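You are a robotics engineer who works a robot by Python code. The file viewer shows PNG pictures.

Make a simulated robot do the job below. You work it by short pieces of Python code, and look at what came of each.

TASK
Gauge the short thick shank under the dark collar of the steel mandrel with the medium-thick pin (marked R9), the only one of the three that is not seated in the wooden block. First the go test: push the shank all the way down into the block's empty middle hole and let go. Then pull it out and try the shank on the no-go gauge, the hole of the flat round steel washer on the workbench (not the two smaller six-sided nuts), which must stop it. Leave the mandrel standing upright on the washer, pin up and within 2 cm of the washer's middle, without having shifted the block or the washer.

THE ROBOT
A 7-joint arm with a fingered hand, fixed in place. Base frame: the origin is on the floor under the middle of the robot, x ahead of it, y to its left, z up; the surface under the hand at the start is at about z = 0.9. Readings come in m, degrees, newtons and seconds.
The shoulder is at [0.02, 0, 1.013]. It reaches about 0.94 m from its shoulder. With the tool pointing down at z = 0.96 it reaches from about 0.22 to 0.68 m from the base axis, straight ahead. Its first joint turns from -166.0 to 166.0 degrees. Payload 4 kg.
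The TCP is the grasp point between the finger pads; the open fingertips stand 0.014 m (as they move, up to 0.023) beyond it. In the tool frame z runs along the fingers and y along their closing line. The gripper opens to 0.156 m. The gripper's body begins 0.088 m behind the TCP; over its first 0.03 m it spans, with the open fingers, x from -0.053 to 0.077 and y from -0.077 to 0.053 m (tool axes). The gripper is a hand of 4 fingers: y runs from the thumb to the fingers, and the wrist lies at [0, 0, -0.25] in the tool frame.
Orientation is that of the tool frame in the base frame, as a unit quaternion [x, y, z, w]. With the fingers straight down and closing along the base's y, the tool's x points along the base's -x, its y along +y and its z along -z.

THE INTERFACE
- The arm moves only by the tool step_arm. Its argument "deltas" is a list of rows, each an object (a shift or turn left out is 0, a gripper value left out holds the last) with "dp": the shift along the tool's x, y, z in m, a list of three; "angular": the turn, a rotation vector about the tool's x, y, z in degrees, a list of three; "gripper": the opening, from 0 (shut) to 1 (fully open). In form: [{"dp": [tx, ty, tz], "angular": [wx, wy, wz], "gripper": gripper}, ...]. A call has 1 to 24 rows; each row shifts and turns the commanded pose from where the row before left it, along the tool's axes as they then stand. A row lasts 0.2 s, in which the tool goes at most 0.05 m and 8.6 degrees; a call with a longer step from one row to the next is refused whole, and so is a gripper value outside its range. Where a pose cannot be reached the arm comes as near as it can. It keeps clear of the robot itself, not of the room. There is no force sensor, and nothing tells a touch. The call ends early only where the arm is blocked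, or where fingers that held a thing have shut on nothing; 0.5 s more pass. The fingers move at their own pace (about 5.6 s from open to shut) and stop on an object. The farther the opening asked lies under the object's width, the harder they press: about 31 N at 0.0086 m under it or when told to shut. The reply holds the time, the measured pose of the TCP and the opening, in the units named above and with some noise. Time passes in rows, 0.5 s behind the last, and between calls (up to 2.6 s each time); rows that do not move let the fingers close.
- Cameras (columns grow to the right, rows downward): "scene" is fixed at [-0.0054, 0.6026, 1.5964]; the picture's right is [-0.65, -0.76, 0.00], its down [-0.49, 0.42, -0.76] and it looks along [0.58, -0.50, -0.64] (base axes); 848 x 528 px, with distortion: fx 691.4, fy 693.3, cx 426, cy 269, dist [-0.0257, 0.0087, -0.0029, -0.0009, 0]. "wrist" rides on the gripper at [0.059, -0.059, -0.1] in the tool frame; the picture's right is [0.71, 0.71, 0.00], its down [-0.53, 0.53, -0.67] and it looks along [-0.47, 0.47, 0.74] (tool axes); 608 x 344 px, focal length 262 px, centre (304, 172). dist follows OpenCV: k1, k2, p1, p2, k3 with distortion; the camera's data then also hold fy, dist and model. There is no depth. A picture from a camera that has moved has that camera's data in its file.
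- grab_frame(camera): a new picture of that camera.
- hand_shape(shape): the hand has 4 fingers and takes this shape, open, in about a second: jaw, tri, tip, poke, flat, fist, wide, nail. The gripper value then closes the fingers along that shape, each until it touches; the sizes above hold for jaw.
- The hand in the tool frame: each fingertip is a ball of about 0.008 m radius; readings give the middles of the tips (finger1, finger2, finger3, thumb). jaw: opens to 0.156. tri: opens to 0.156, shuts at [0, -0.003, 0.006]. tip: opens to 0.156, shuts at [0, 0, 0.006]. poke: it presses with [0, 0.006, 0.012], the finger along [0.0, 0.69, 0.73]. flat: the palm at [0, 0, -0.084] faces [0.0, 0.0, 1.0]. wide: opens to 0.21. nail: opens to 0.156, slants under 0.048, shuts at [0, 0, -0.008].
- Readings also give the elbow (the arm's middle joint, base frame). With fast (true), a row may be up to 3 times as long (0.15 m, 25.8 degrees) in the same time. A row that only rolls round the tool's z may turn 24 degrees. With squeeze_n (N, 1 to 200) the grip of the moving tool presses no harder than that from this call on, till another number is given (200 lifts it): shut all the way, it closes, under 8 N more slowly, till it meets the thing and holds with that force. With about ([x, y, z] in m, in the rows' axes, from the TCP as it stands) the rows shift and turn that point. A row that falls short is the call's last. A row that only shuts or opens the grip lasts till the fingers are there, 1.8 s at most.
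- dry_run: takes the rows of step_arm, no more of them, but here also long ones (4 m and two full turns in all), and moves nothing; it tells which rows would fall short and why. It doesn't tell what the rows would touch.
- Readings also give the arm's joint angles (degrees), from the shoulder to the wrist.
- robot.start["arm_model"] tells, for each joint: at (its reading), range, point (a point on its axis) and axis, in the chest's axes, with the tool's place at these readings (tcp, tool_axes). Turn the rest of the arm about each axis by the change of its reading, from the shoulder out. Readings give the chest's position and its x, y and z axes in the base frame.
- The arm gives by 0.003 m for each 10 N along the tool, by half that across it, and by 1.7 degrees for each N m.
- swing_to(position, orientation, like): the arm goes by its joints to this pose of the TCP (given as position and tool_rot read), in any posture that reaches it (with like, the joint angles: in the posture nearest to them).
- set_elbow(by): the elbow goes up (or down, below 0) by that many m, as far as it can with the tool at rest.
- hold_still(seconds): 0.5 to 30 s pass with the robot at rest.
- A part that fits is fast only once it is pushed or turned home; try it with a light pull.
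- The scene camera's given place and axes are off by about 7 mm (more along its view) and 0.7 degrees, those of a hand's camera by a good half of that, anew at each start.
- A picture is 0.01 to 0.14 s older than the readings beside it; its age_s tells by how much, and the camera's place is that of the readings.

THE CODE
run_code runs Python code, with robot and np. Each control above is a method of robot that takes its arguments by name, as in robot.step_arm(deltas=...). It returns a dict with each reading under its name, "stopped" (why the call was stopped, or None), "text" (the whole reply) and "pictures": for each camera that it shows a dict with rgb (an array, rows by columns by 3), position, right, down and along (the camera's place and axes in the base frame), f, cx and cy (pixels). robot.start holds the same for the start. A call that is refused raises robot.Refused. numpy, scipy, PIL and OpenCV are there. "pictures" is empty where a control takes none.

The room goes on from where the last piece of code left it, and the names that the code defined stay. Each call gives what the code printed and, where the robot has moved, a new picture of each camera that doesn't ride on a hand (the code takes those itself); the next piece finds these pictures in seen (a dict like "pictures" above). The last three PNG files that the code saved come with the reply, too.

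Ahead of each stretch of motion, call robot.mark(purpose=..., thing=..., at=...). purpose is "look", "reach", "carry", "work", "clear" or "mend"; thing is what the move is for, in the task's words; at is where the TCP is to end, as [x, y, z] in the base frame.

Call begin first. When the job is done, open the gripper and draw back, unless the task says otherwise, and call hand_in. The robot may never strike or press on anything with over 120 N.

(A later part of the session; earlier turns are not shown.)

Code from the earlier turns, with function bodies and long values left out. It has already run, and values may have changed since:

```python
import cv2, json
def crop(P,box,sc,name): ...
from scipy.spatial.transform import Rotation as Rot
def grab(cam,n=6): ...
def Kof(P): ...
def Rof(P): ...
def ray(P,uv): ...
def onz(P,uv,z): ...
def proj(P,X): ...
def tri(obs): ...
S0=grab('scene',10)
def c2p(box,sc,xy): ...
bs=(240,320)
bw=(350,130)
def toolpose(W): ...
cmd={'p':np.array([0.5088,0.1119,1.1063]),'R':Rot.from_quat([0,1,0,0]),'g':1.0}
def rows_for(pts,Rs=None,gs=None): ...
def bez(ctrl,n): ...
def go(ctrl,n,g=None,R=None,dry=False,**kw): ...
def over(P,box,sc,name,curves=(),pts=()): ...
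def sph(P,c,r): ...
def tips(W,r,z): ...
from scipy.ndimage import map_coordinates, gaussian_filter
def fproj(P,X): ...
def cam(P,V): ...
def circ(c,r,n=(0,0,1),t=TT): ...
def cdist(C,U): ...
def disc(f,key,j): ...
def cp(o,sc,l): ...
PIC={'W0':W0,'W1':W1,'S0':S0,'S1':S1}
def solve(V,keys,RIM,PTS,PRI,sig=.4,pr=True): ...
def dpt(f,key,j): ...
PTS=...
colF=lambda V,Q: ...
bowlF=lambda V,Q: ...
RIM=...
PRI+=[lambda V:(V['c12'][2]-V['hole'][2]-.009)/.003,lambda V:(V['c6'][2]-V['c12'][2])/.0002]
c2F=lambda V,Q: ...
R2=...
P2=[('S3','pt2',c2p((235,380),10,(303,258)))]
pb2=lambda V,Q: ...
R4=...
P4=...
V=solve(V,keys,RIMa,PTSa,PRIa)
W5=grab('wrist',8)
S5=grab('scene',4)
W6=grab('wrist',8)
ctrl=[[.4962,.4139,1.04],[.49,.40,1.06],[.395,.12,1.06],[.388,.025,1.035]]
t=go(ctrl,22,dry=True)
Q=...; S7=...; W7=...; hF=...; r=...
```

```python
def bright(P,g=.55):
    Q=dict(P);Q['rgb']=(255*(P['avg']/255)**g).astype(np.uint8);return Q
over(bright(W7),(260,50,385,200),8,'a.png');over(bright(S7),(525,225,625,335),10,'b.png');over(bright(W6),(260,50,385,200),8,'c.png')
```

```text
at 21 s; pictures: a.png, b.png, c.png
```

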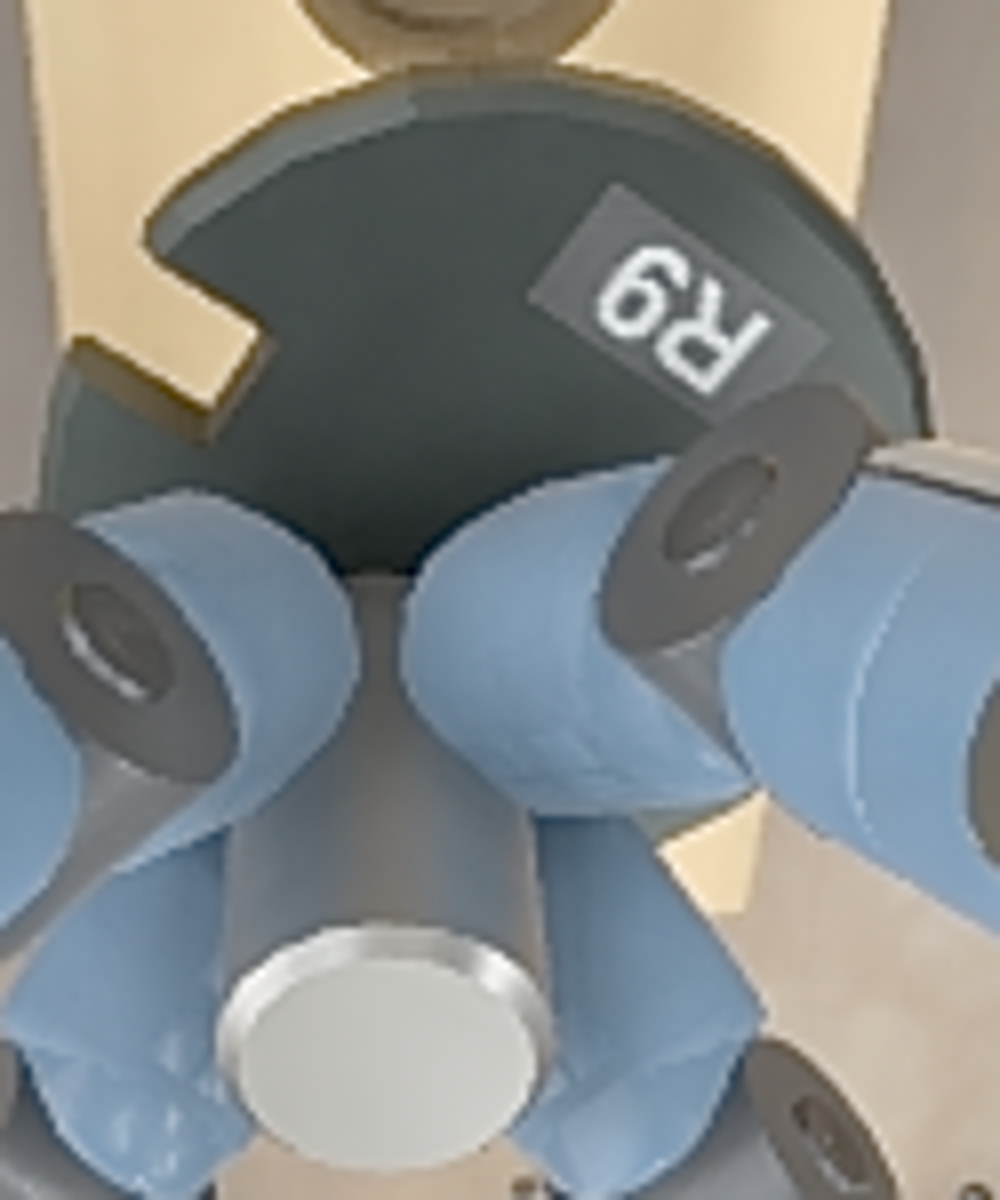

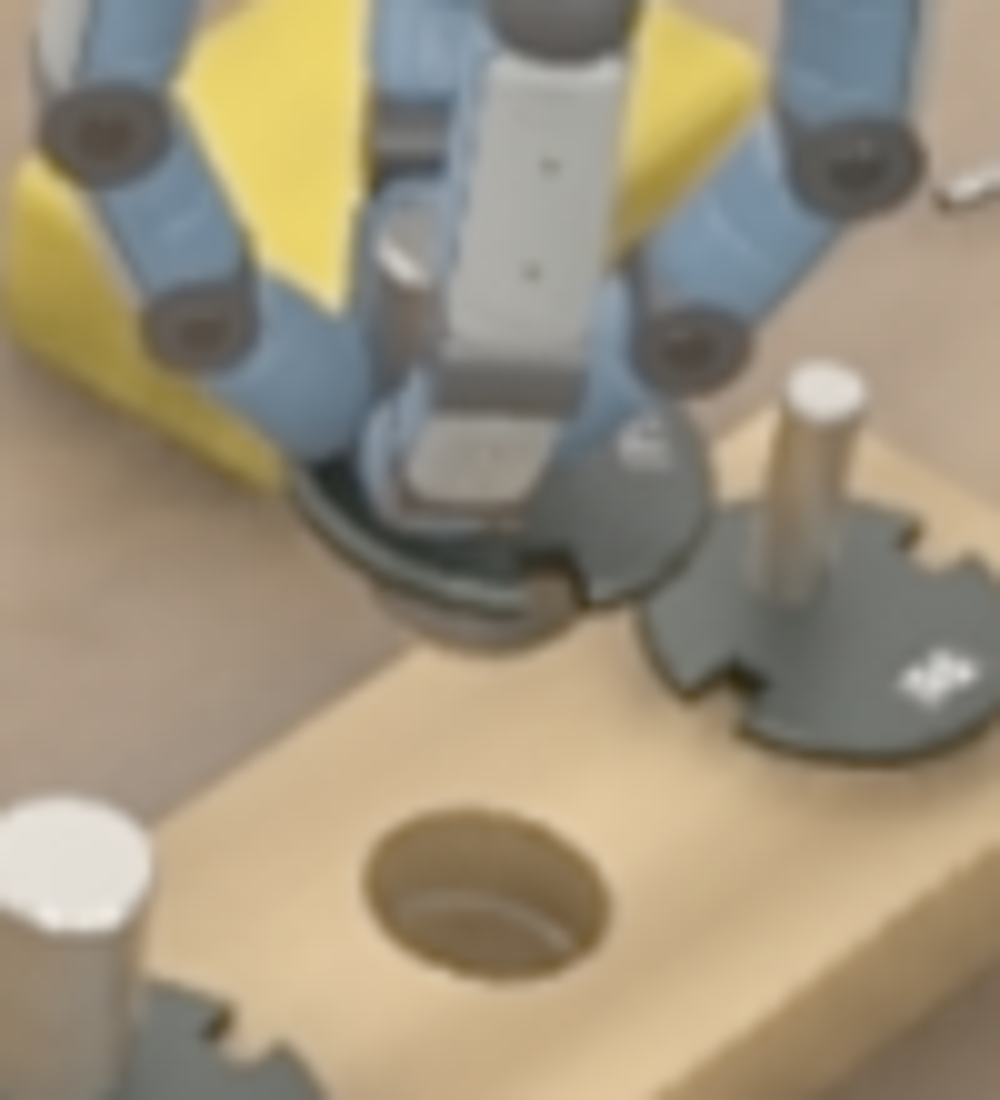

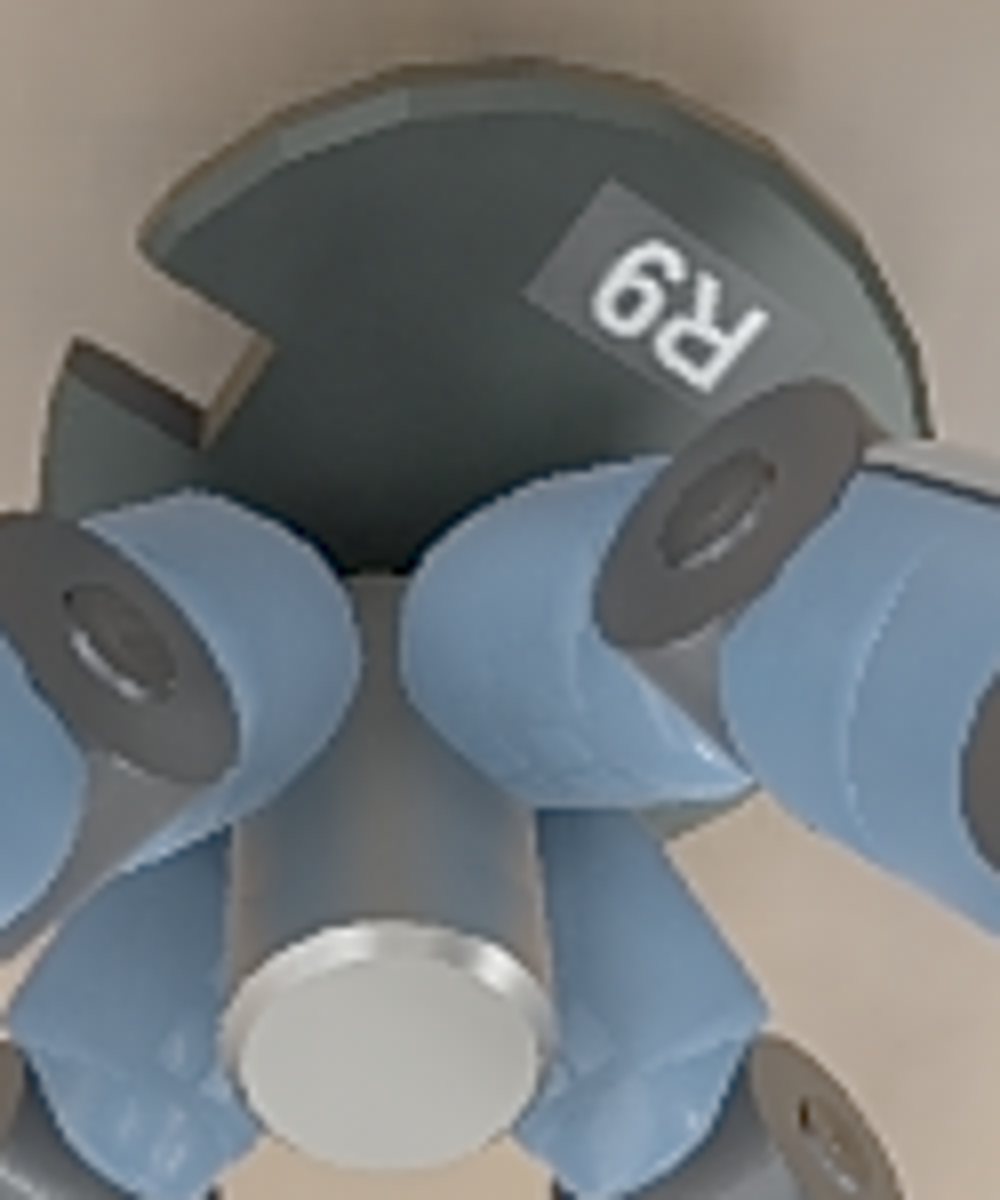

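```python
V.update({k:np.array(v,float) for k,v in dict(me=[.012,.0356],mr=[.0265,.028,.005],mfar=[.0275],lab=[-.0235,-.015,.009],nt=[.0035,.019],shk=[.015],
 PA=[.568,.3464,np.radians(33)],PB=[.49,.4051,np.radians(52)],zc=[.9256],PD=[.381,.016,1.0178,0,0,np.radians(57)],W7d=[.03,-.007],W7m=[.048,-.036],W7d3=[.03,-.007],W7m3=[.048,-.036]).items()})
def mpose(V,k):
    v=V[k]
    if len(v)==3:return np.array([v[0],v[1],V['zc'][0]]),Rot.from_euler('z',v[2]).as_matrix()
    return v[:3],(Rot.from_rotvec([v[3],v[4],0])*Rot.from_euler('z',v[5])).as_matrix()
def mf(k,w):
    def F(V,Q=None):
        e,h=V['me'];r1,r2,t=V['mr'];lo,li,lb=V['lab'];nw,ny=V['nt']
        X={'top':lambda:circ([0,0,0],r1),'near':lambda:circ([0,0,-t],r2),'far':lambda:circ([0,0,-.001],V['mfar'][0]),'pt':lambda:circ([e,0,h],V['ptr'][0]),'pb':lambda:circ([e,0,0],V['pinr'][0]),
           'sh':lambda:circ([0,0,V['washer'][2]-.0025-V['zc'][0]],V['shk'][0]),
           'o-':lambda:[lo,-lb,.0002],'o+':lambda:[lo,lb,.0002],'i-':lambda:[li,-lb,.0002],'i+':lambda:[li,lb,.0002],'n--':lambda:[-nw,-ny,0],'n+-':lambda:[nw,-ny,0],'n++':lambda:[nw,ny,0],'ptc':lambda:[e,0,h],'lc':lambda:[(lo+li)/2,0,0]}[w]()
        p,R=mpose(V,k);return p+np.array(X)@R.T
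    return F
MR=[];MP=[]
def addm(pic,k,o,sc,d,MR=MR,MP=MP):
    for w,l in d.items():
        if isinstance(l,list):MR.append([pic,mf(k,w),cp(o,sc,l)])
        else:MP.append((pic,mf(k,w),c2p(o,sc,l)))
D7={'o-':(615,181),'i-':(528,297),'o+':(830,340),'n--':(275,345),'n+-':(205,445),'top':[(165,257),(230,205),(300,160),(410,125),(530,110),(640,130),(740,180),(80,385),(62,440),(58,495)],
'near':[(145,225),(205,168),(290,107),(400,68),(530,58),(650,82),(770,145),(850,225),(915,335),(935,430)],'far':[(665,848),(710,825),(752,795)],
'pt':[(238,1065),(280,990),(385,957),(490,990),(535,1065),(490,1138),(385,1170),(280,1138)],'pb':[(380,574)]}
addm('W7','PD',(260,50),8,D7)
addm('S7','PD',(525,225),10,{'near':[(290,495),(330,550),(400,595),(500,620),(610,607),(680,570),(712,505)],'sh':[(375,600),(420,642),(490,657),(550,643),(580,620)]})
addm('W4','PB',(260,10),8,{'o-':(603,231),'i-':(528,318),'o+':(757,370),'i+':(685,456),'n--':(325,350),'n+-':(268,433),'near':[(232,252),(300,192),(400,143),(500,127),(600,145),(700,200),(780,290),(828,420),(836,500)],'far':[(145,635),(190,715),(260,777),(520,838),(600,822)]})
MR+=[['W4',mf('PB','pb'),R4[1][2]],['W4',mf('PB','pt'),R4[2][2]],['W1',mf('PA','pt'),R4[3][2]],['W1',mf('PA','pb'),RIM[15][2]],['S0',mf('PA','far'),RIM[14][2]],['S3',mf('PB','far'),R2[0][2]]]
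addm('W5','PB',(230,40),6,{'o-':(670,200),'i-':(600,277),'n--':(408,302),'n+-':(352,376),'near':[(315,208),(380,155),(470,115),(570,102),(670,115),(770,170),(845,255)],'far':[(275,587),(310,622),(350,655),(590,710),(670,692),(745,655)],'top':[(330,222),(400,180),(520,146),(620,146),(720,178)],'pt':[(355,837),(466,760),(577,837),(466,918)],'pb':[(465,478),(400,497),(530,497)]})
addm('W1','PA',(260,85),10,{'o-':(415,198),'o+':(612,232),'i+':(588,322),'i-':(398,287),'n+-':(240,447),'n++':(650,527),'top':[(160,325),(220,232),(320,176),(460,153),(600,180),(710,262)],'far':[(700,595),(620,655),(545,684),(300,672),(220,617),(165,545)],'near':[(145,310),(220,200),(330,140),(460,117),(600,148),(720,235),(778,370)]})
addm('W3','PB',(385,145),9,{'top':[(225,318),(170,390),(135,480),(138,550)],'n+-':(322,380),'near':[(205,280),(150,345),(110,430)]})
MP+=[('S0',mf('PA','ptc'),c2p(bs,8,(272,174))),('W0',mf('PA','ptc'),c2p(bw,10,(410,831))),('S0',mf('PA','lc'),c2p(bs,8,(476,365))),('W0',mf('PA','lc'),c2p(bw,10,(443,510))),('S3',mf('PB','ptc'),P2[0][2]),('S3',mf('PB','lc'),P4[1][2])]
def dpt2(pic,f,key,j):
    def F(V,Q):
        r,z=V[key];w=V['d'+j][0];p,R=PIC[pic]['tp'];return p+R@np.array({1:[r,w,z],3:[-r,w,z]}[f])
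    return F
o7=(230,0)
R7=[['W7',hF,cp(o7,5,[(316,175),(330,105),(375,57),(440,40),(505,60),(548,112),(560,175),(545,240),(510,283),(375,290),(335,245)])],
['S7',hF,cp((525,225),10,[(362,880),(390,830),(470,806),(550,825),(600,868),(611,910),(585,958),(505,982),(425,962),(378,922)])],
['W7',disc(1,'W7m','m'),cp((0,0),2,[(762,293),(775,262),(805,232),(850,216),(878,226),(886,250),(870,287),(835,315),(795,326),(770,315)])],
['W7',disc(1,'W7d','d'),cp(o7,5,[(525,625),(545,565),(600,508),(655,490),(690,510),(690,545),(650,605),(600,645),(555,660),(530,648)])],
['W7',disc(3,'W7d3','d'),cp(o7,5,[(165,920),(150,900),(110,922),(72,980),(63,1025),(80,1043),(120,1020),(158,965)])],
['W7',disc(3,'W7m3','m'),cp((0,0),2,[(463,497),(455,486),(437,498),(419,527),(415,553),(423,564),(442,549),(458,521)])]]
P7=[('S7',dpt2('W7',3,'W7m3','m'),c2p((525,225),10,(105,135))),('S7',dpt2('W7',3,'W7d3','d'),c2p((525,225),10,(200,326))),('S7',dpt2('W7',1,'W7m','m'),c2p((525,225),10,(857,170))),('S7',dpt2('W7',1,'W7d','d'),c2p((525,225),10,(692,351))),('W7','n2',c2p((0,0),2,(303,240)))]
RB=RIM[:12]+RIM[16:19]+MR+R7;PB_=[p for p in PTS if p[1] not in('pt','label')]+MP+P7;PRB=PRI[:4]+[PRI[5]]
keys=['wr','wt','sr','st','dd','dm','W1d','W1m','W0d','W0m','W7d','W7m','W7d3','W7m3','washer','n1','n2','corner','bowlc','b1','b2','hole','pinr','ptr','wrad','me','mr','mfar','lab','nt','shk','PA','PB','zc','PD']
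V=solve(V,keys,RB,PB_,PRB)
Q=cam(W7,V);over(bright(Q),(260,0,385,200),6,'a.png',[fproj(Q,F(V,Q)) for m,F,uv in RB if m=='W7'],[fproj(Q,F(V,Q))[0] for m,F,uv in MP if m=='W7'])
Q=cam(S7,V);over(bright(Q),(525,225,625,335),10,'b.png',[fproj(Q,F(V,Q)) for m,F,uv in RB if m=='S7'])
```

```text
wr [ 0.002   0.0078 -0.005 ] +- [0.001  0.001  0.0006]
wt [-0.0046  0.0037  0.0049] +- [0.0002 0.0002 0.001 ]
sr [ 0.0062  0.0038 -0.0023] +- [0.0025 0.0019 0.0007]
st [-0.002  -0.0041  0.0005] +- [0.0015 0.0017 0.0019]
dd [0.0079 0.008 ] +- [0.0001 0.    ]
dm [0.0086 0.0087] +- [0.0001 0.    ]
W1d [ 0.0519 -0.0096] +- [0.0002 0.001 ]
W1m [ 0.062  -0.0418] +- [0.0002 0.001 ]
W0d [ 0.0819 -0.0148] +- [0.0002 0.001 ]
W0m [ 0.0704 -0.0465] +- [0.0002 0.001 ]
W7d [ 0.031  -0.0076] +- [0.0002 0.001 ]
W7m [ 0.046  -0.0378] +- [0.0002 0.001 ]
W7d3 [ 0.0298 -0.0078] +- [0.0002 0.001 ]
W7m3 [ 0.045  -0.0376] +- [0.0002 0.001 ]
washer [0.4938 0.3482 0.9026] +- [0.0002 0.0003 0.0007]
n1 [0.5398 0.1156 0.9082] +- [0.0006 0.0005 0.0014]
n2 [0.5397 0.0808 0.9085] +- [0.0005 0.0004 0.0012]
corner [0.817  0.6477 0.8995] +- [0.0049 0.0062 0.0035]
bowlc [0.6985 0.34   0.9123] +- [0.001  0.0005 0.0013]
b1 [0.5381 0.2791 0.9077] +- [0.0007 0.0007 0.0013]
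b2 [0.4832 0.2782 0.9083] +- [0.0005 0.0006 0.0012]
hole [0.38   0.001  0.9304 0.0173] +- [0.0002 0.0002 0.001  0.0001]
pinr [0.0087] +- [0.0002]
ptr [0.0078] +- [0.0001]
wrad [0.012  0.0061] +- [0.0001 0.0001]
me [0.012  0.0356] +- [0.0002 0.0002]
mr [0.0268 0.028  0.0041] +- [0.0001 0.0001 0.0003]
mfar [0.0277] +- [0.0001]
lab [-0.0224 -0.0146  0.008 ] +- [0.0001 0.0001 0.0001]
nt [0.0039 0.0182] +- [0.0001 0.0001]
shk [0.0132] +- [0.0006]
PA [0.5679 0.3466 0.5638] +- [0.0002 0.0002 0.0066]
PB [0.4899 0.4046 0.9   ] +- [0.0001 0.0002 0.005 ]
zc [0.9249] +- [0.001]
PD [ 0.381   0.0157  1.0185 -0.0014 -0.0051  0.9674] +- [0.0001 0.0002 0.001  0.006  0.0053 0.007 ]
rms [0.47, 0.44, 0.34, 0.27, 0.34, 0.48, 0.61, 0.38, 0.57, 0.69, 0.49, 0.51, 0.16, 0.11, 0.13, 0.36, 0.47, 0.27, 0.13, 0.51, 0.23, 0.38, 0.52, 1.01, 0.55, 0.31, 0.26, 0.4, 0.24, 0.26, 0.6, 0.43, 0.78, 0.16, 0.53, 0.7, 0.39, 0.21, 1.0, 0.22, 0.44, 0.16, 0.55, 0.62, 0.57, 0.49, 0.27, 0.14, 0.21, 0.26, 0.34, 0.17, 0.16, 0.05, 0.04, 0.28, 0.2, 0.08, 0.38, 0.3, 0.25, 0.25, 0.18, 0.18, 0.44, 0.36, 0.33, 0.25, 0.29, 0.09, 0.24, 0.12, 0.27, 0.21, 0.36, 0.33, 0.57, 0.49, 0.19, 0.6, 0.32, 0.41, 0.13, 0.16, 0.48, 0.15, 0.22, 0.24, 0.37, 0.38, 0.31, 1.32, 0.12, 0.39, 0.32, 0.44, 0.3, 0.08, 0.21, 0.28, 0.61, 0.54, 0.06, 0.31, 0.44, 0.14, 0.15, 0.05]
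at 21 s; pictures: a.png, b.png
```

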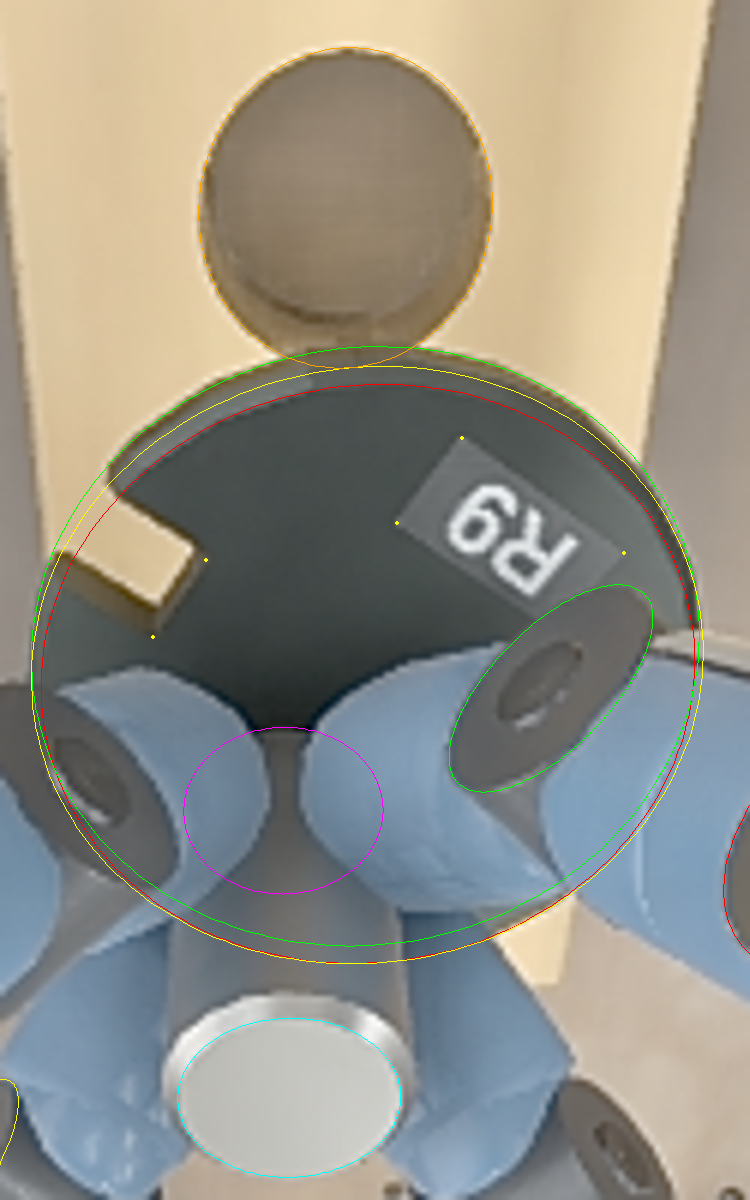

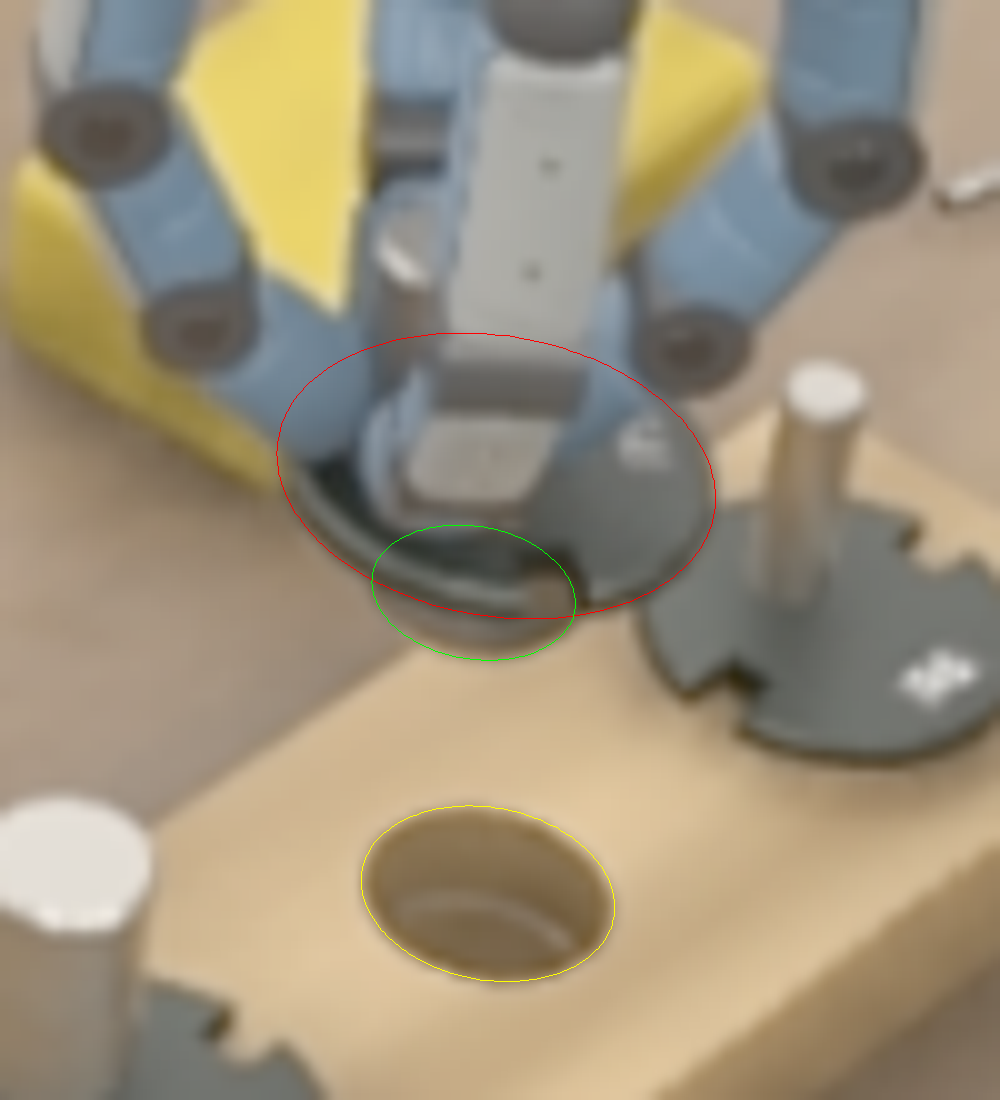

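```python
robot.mark(purpose='carry',thing="R9 mandrel to the block's middle hole",at=[.387,.0109,.981])
r=go([[.387,.0103,1.025],[.387,.0103,1.0],[.387,.0103,.980]],9)
W8=grab('wrist',10);S8=grab('scene',10);print(toolpose(W8));PIC.update(W8=W8,S8=S8)
def carried(Wn,Wref,k):
    p0,R0=toolpose(Wref);p1,R1=toolpose(Wn);p,R=mpose(V,k);D=R1@R0.T
    pn=p1+D@(p-p0);Rn=D@R;z=Rn[:,2];rv=np.cross([0,0,1],z);yaw=(Rot.from_rotvec(rv).inv()*Rot.from_matrix(Rn)).as_rotvec()[2]
    return np.r_[pn,rv[:2],yaw]
V['PE']=carried(W8,W7,'PD');print(V['PE'])
def show(Wn,Sn,k,sbox,extra=()):
    Q=cam(Wn,V);over(bright(Q),(230,20,410,200),6,'a.png',[fproj(Q,mf(k,w)(V)) for w in('near','top','pt')]+[fproj(Q,e) for e in extra],[fproj(Q,mf(k,w)(V))[0] for w in('o-','o+','i-','n--','n+-')])
    Q=cam(Sn,V);over(bright(Q),sbox,9,'b.png',[fproj(Q,mf(k,w)(V)) for w in('near','sh')]+[fproj(Q,e) for e in extra]);over(bright(Q),sbox,9,'c.png')
show(W8,S8,'PE',(515,245,635,355),[hF(V,None)])
```

```text
time: 22.6
position: [0.3863, 0.0105, 0.98]
tool_rot: [-0.382, 0.924, -0.001, 0.001]
width: 0.014
shape: jaw
fingertips: [[0.0127, 0.0005, 0.006], [0.0003, 0.0125, 0.0046], [-0.0125, 0.0001, 0.0057], [-0.0002, -0.0141, 0.005]]
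joint angles: [72.3, 60.5, 111.5, 116.8, 125.7, -93.7, 96.4]
elbow: [0.1357, -0.2525, 1.1838]
joints allow a turn about the tool's z of: [110.0, -280.0]
chest position: [-0.0004, -0.0004, 1.0138]
chest axes: [[1.0, 0.0, 0.0], [0.0, 1.0, 0.0], [0.0, 0.0, 1.0]]
(array([0.3871, 0.0101, 0.9784]), array([[-0.7084, -0.7058,  0.0009],
       [-0.7058,  0.7084, -0.0019],
       [ 0.0007, -0.002 , -1.    ]]))
[ 0.3802  0.0003  0.9593 -0.001  -0.0054  0.9641]
at 23 s; pictures: scene, a.png, b.png, c.png
```

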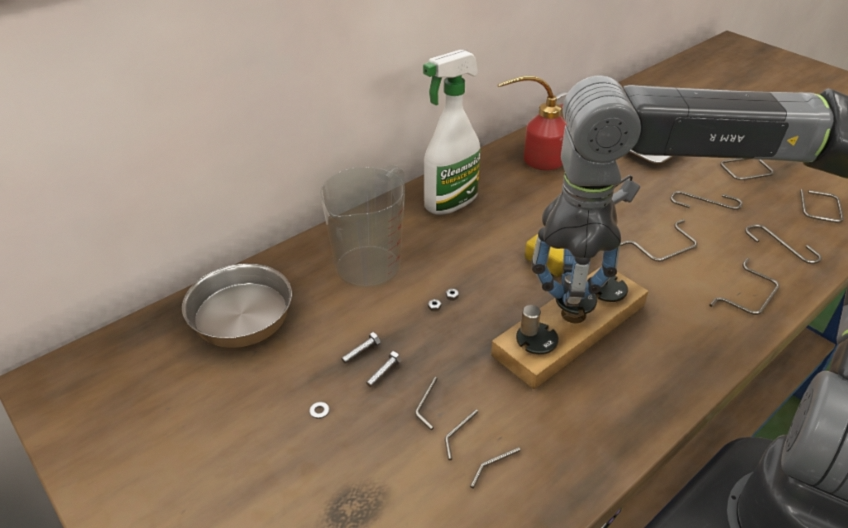

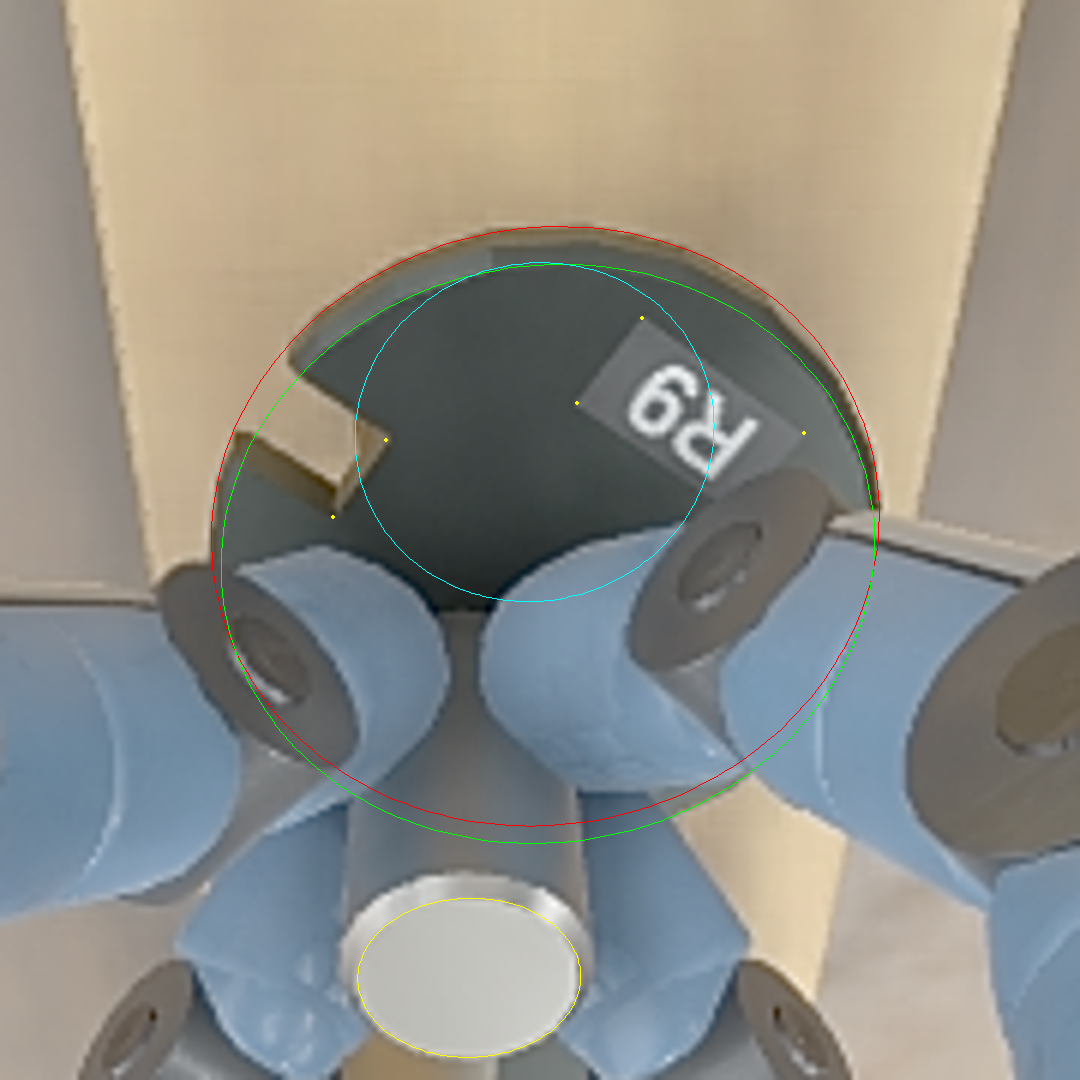

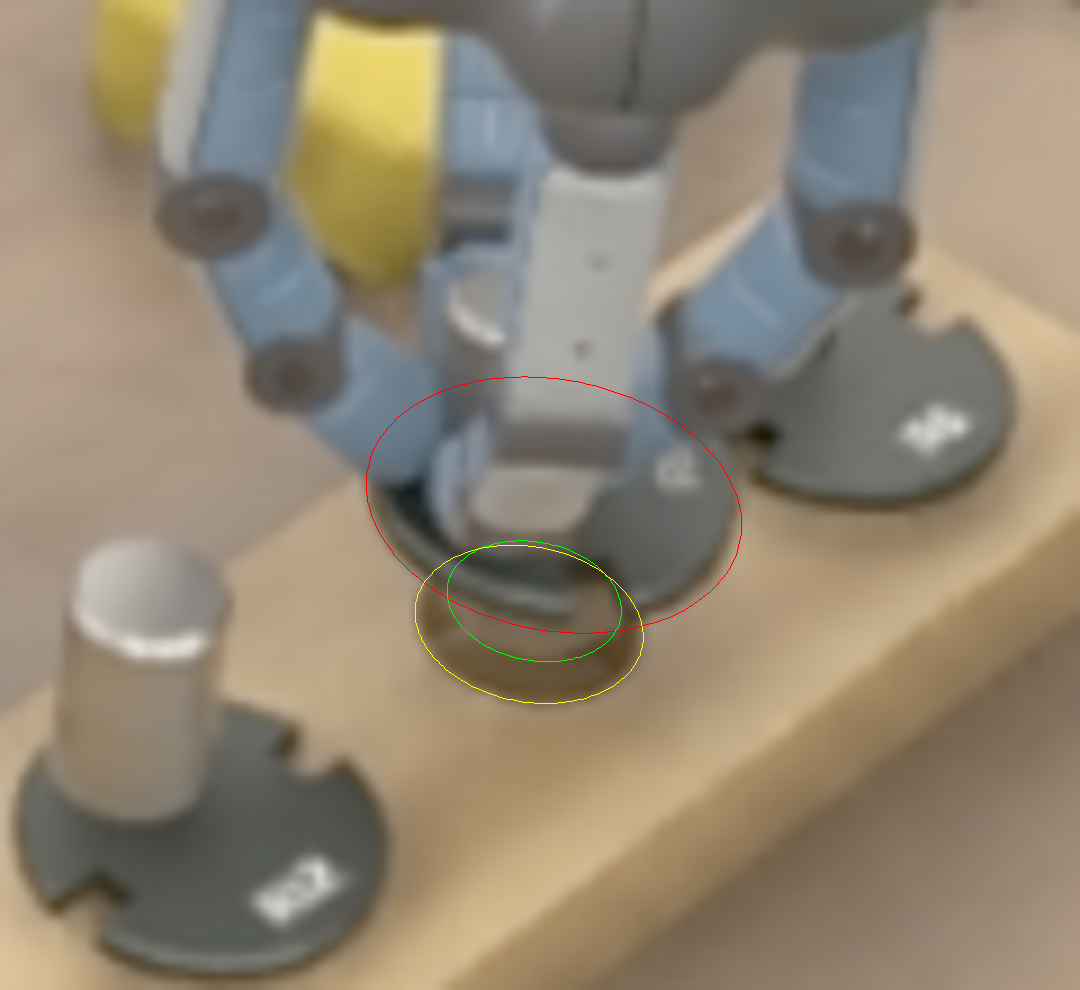

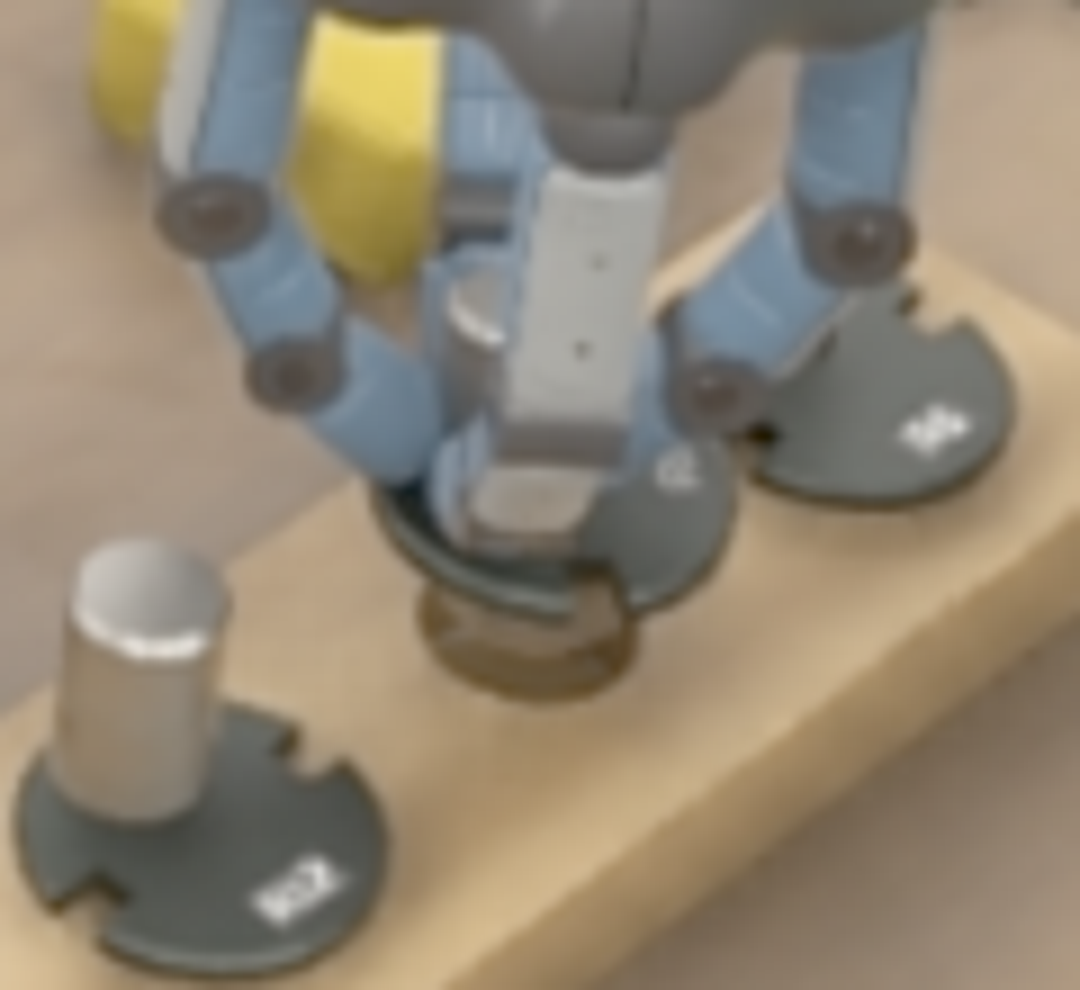

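```python
robot.mark(purpose='work',thing="push the R9 mandrel's shank into the block's middle hole",at=[.387,.0108,.955])
r=go([[.3869,.0107,.977],[.3869,.0107,.968]],5)
Wt=grab('wrist',3);pt_,Rt_=toolpose(Wt);print(pt_)
def shift(A,B,box):
    x0,y0,x1,y1=box;a=A['avg'].mean(2).astype(np.float32);b=B['avg'].mean(2).astype(np.float32)
    m=cv2.matchTemplate(b[y0-12:y1+12,x0-12:x1+12],a[y0:y1,x0:x1],cv2.TM_CCOEFF_NORMED);_,v,_,l=cv2.minMaxLoc(m);return np.array(l)-12,v
sh=shift(W8,Wt,(332,78,358,100));print(sh)
if pt_[2]<.971 and np.abs(sh[0]).max()<=3:
    r=go([[.3869,.0107,.9535]],6)
W9=grab('wrist',8);S9=grab('scene',8);print(toolpose(W9));PIC.update(W9=W9,S9=S9)
V['PF']=carried(W9,W7,'PD');print(V['PF'])
show(W9,S9,'PF',(515,245,635,355))
```

```text
time: 23.8
position: [0.3876, 0.0122, 0.9683]
tool_rot: [-0.383, 0.924, -0.001, 0.0]
width: 0.014
shape: jaw
fingertips: [[0.0127, 0.0005, 0.006], [0.0003, 0.0125, 0.0046], [-0.0125, 0.0001, 0.0057], [-0.0002, -0.0141, 0.005]]
joint angles: [72.2, 60.8, 110.3, 118.0, 124.8, -92.3, 96.8]
elbow: [0.1367, -0.2548, 1.1831]
joints allow a turn about the tool's z of: [110.0, -280.0]
chest position: [-0.0004, -0.0004, 1.0138]
chest axes: [[1.0, 0.0, 0.0], [0.0, 1.0, 0.0], [0.0, 0.0, 1.0]]
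[0.3872 0.0116 0.9682]
(array([0, 0]), 0.9998674392700195)
time: 25.2
position: [0.3869, 0.0118, 0.9557]
tool_rot: [-0.382, 0.924, -0.001, 0.0]
width: 0.0141
shape: jaw
fingertips: [[0.0133, -0.0004, 0.0046], [0.0003, 0.0125, 0.0046], [-0.0125, 0.0001, 0.0057], [-0.0002, -0.0141, 0.005]]
joint angles: [71.9, 62.1, 109.2, 119.2, 123.3, -91.5, 97.5]
elbow: [0.1427, -0.2589, 1.1756]
joints allow a turn about the tool's z of: [110.0, -280.0]
chest position: [-0.0005, -0.0004, 1.0138]
chest axes: [[1.0, 0.0, 0.0001], [0.0, 1.0, 0.0], [-0.0001, 0.0, 1.0]]
(array([0.3871, 0.0113, 0.9567]), array([[-0.7089, -0.7054,  0.0003],
       [-0.7053,  0.7089, -0.0023],
       [ 0.0014, -0.0018, -1.    ]]))
[ 0.3802  0.0015  0.9376 -0.0014 -0.0049  0.9635]
at 25 s; pictures: scene, a.png, b.png, c.png
```

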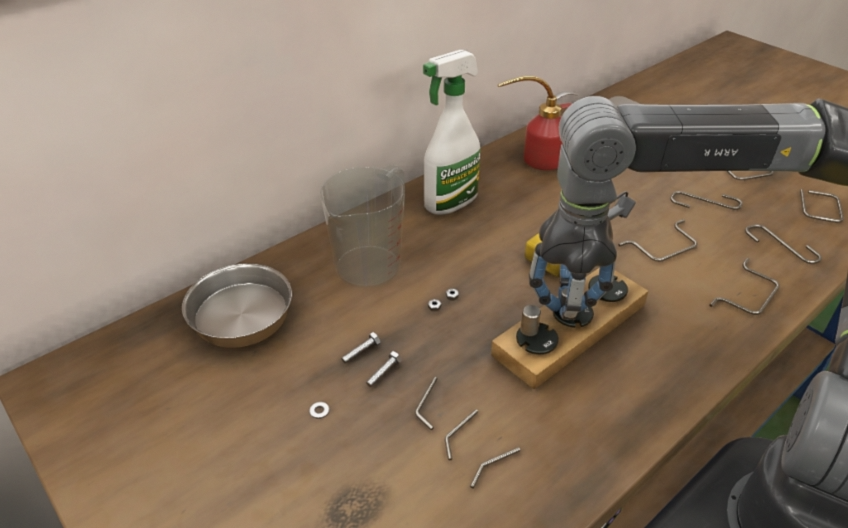

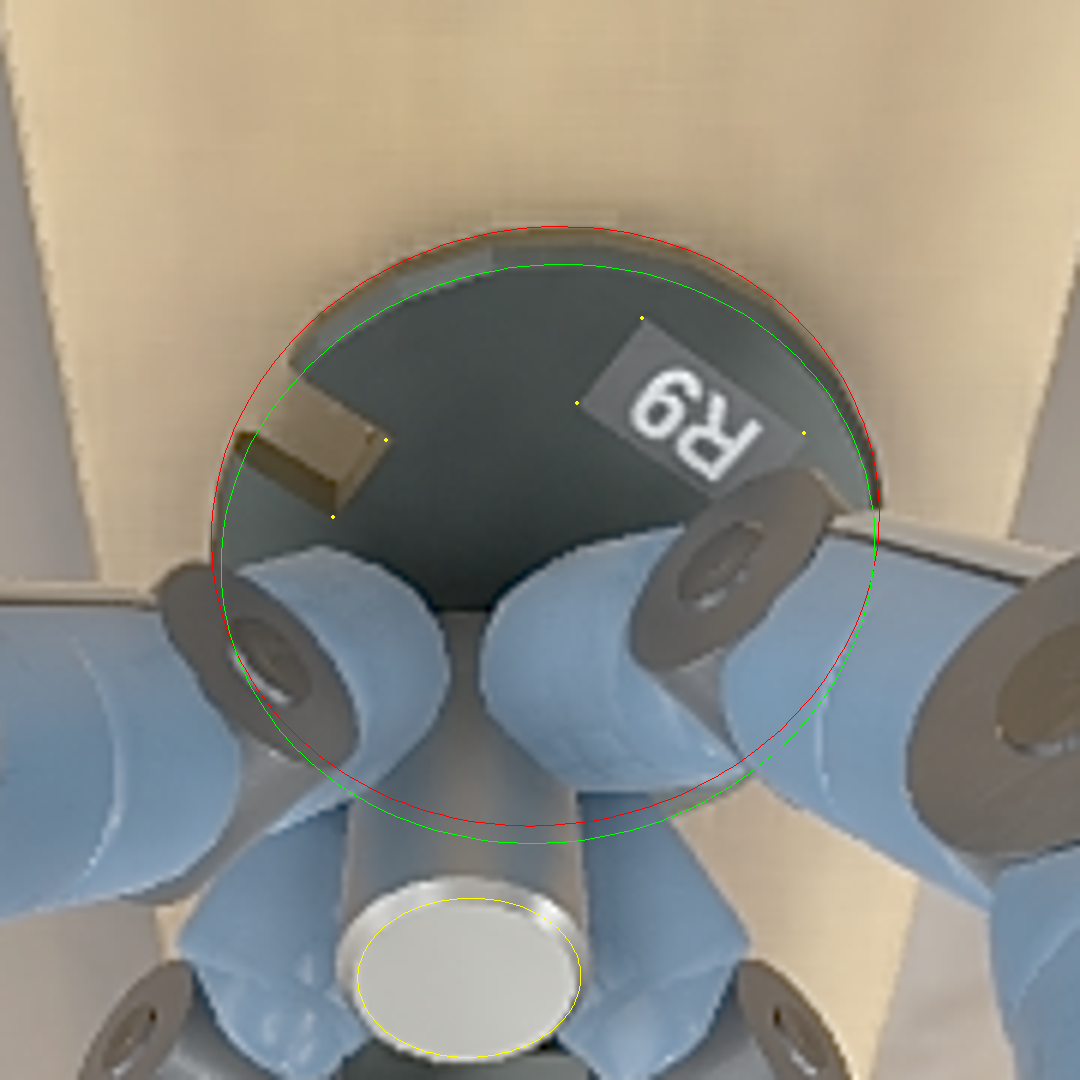

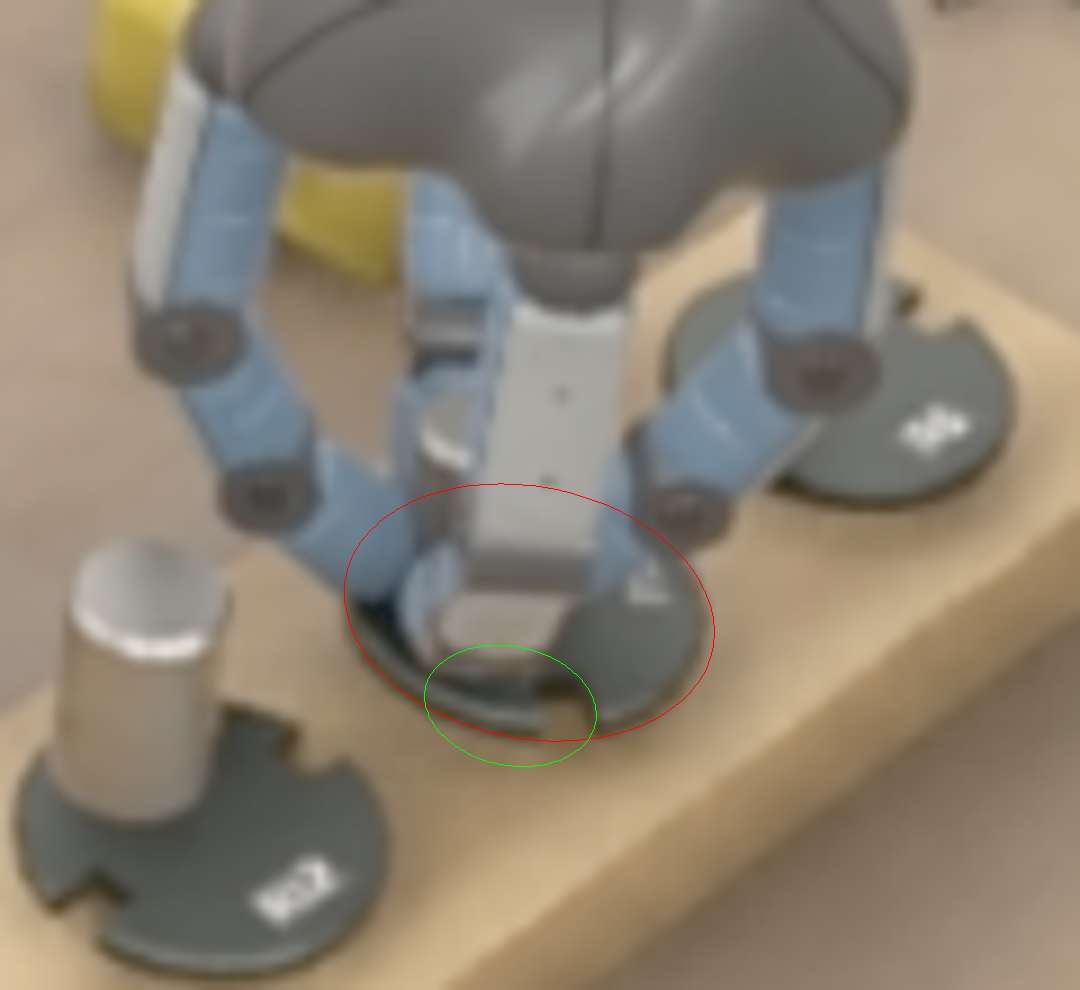

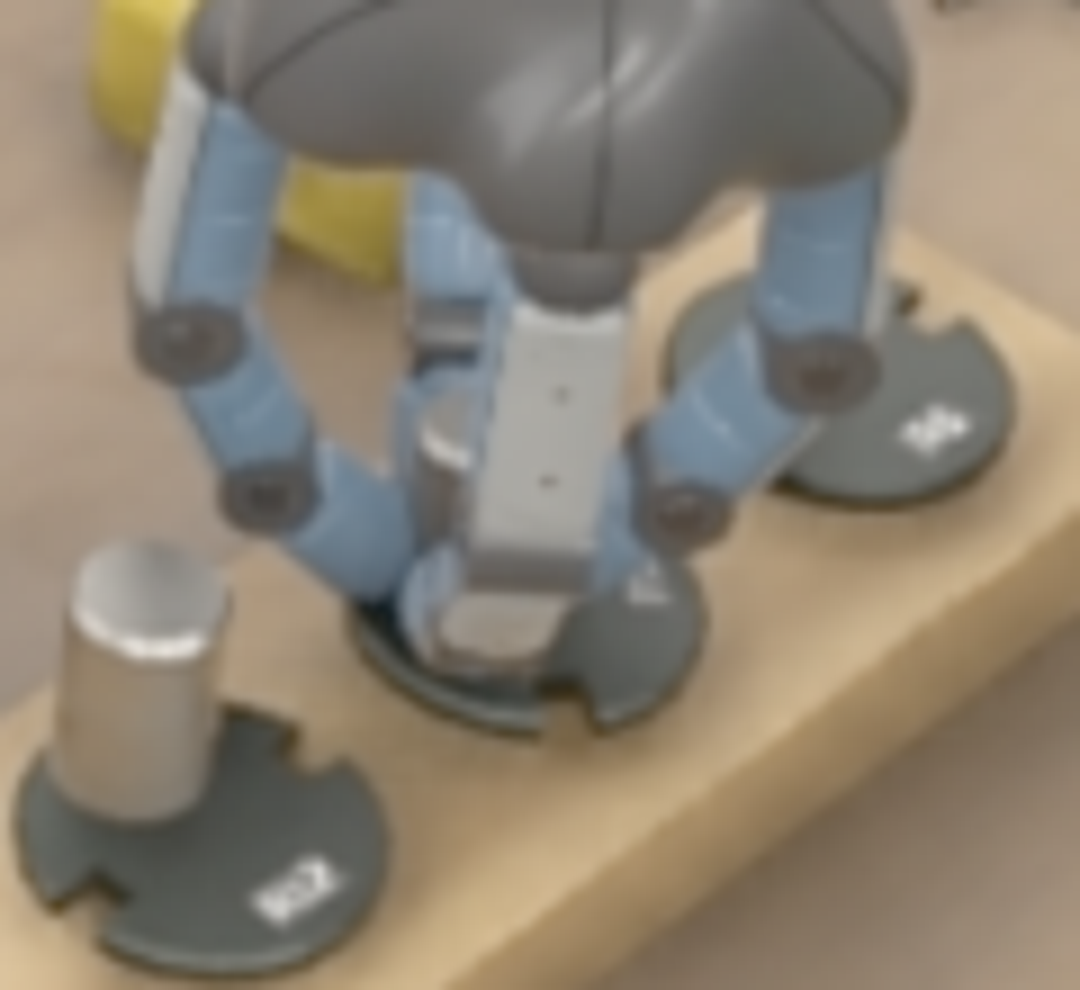

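```python
def edges(P,F,V,angs,rng=1.6,sign=None):
    Q=cam(P,V);C=fproj(Q,F(V,Q));g=P['avg'].mean(2);out=[];c0=C.mean(0)
    for a in angs:
        i=int(round(a/2))%180;d=C[i+1]-C[i-1 if i else 179];nrm=np.array([d[1],-d[0]]);nrm/=np.linalg.norm(nrm)
        if nrm@(C[i]-c0)<0:nrm=-nrm
        t=np.linspace(-rng,rng,33);X=C[i]+t[:,None]*nrm;v=map_coordinates(g,[X[:,1],X[:,0]],order=3);gr=np.gradient(v)
        j=np.argmax(np.abs(gr) if sign is None else sign*gr)
        if 1<j<31:out.append(X[j])
    return np.array(out)
for nm,y,angs in(('R12',.076,list(range(110,200,6))+list(range(46,76,6))),('R9',.001,list(range(60,130,6))+list(range(162,205,6))),('R6',-.074,list(range(110,205,6)))):
    V['tmp']=np.array([.38,y,.937]);F=lambda V,Q:circ(V['tmp']-[0,0,V['mr'][2]],V['mr'][1]-.0004)
    U=V
    for it in range(2):
        uv=edges(S9,F,U,angs,2,1);U=solve(U,['tmp'],[['S9',F,uv]],[],[lambda V:(V['tmp'][:2]-[.38,y])/.0001],pr=False)
    print(nm,U['tmp'],len(uv))
for box in((505,355,560,392),(625,280,655,312)):print(shift(S0,S9,box))
```

```text
R12 [0.38  0.076 0.937] 20
R9 [0.3801 0.0011 0.9359] 20
R6 [ 0.38   -0.074   0.9373] 16
(array([0, 0]), 0.9949232935905457)
(array([0, 0]), 0.9811304807662964)
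at 25 s; pictures: none, as the robot has not moved
```

```python
robot.mark(purpose='clear',thing="let go of the R9 mandrel in the block",at=[.387,.011,.9565])
rows,p,Rn=rows_for([[.3869,.0107,.955],[.3869,.0107,.9565],[.3869,.0107,.9565]],None,[.3,.3,.3]);rows[-1]={'gripper':.3}
r=robot.step_arm(deltas=rows);cmd.update(p=p,g=.3);print(r['text'])
r=robot.hold_still(seconds=1.5);print(r['text'])
W10=grab('wrist',8);S10=grab('scene',8);print(toolpose(W10));PIC.update(W10=W10,S10=S10)
show(W10,S10,'PF',(515,245,635,355))
```

```text
time: 26.4
position: [0.3866, 0.0102, 0.957]
tool_rot: [-0.382, 0.924, -0.001, 0.0]
width: 0.046
shape: jaw
fingertips: [[0.029, -0.0002, 0.006], [0.0001, 0.0294, 0.0063], [-0.0306, 0.0003, 0.0056], [-0.0003, -0.0314, 0.0065]]
joint angles: [72.1, 62.1, 109.2, 119.2, 123.3, -91.6, 97.4]
elbow: [0.1379, -0.2595, 1.1759]
joints allow a turn about the tool's z of: [110.0, -280.0]
chest position: [-0.0004, -0.0004, 1.0138]
chest axes: [[1.0, 0.0, 0.0], [0.0, 1.0, 0.0], [0.0, 0.0, 1.0]]
time: 27.9
position: [0.3866, 0.0102, 0.957]
tool_rot: [-0.382, 0.924, -0.001, 0.0]
width: 0.0468
shape: jaw
fingertips: [[0.0306, -0.0005, 0.0069], [0.001, 0.0315, 0.0072], [-0.0322, -0.0003, 0.0056], [-0.0007, -0.0325, 0.0052]]
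joint angles: [72.1, 62.1, 109.2, 119.2, 123.3, -91.6, 97.5]
elbow: [0.1431, -0.2587, 1.1763]
chest position: [-0.0004, -0.0004, 1.0138]
chest axes: [[1.0, 0.0, 0.0], [0.0, 1.0, 0.0], [0.0, 0.0, 1.0]]
(array([0.3866, 0.0109, 0.9558]), array([[-0.7084, -0.7058, -0.0003],
       [-0.7058,  0.7084, -0.0037],
       [ 0.0028, -0.0024, -1.    ]]))
at 28 s; pictures: scene, a.png, b.png, c.png
```

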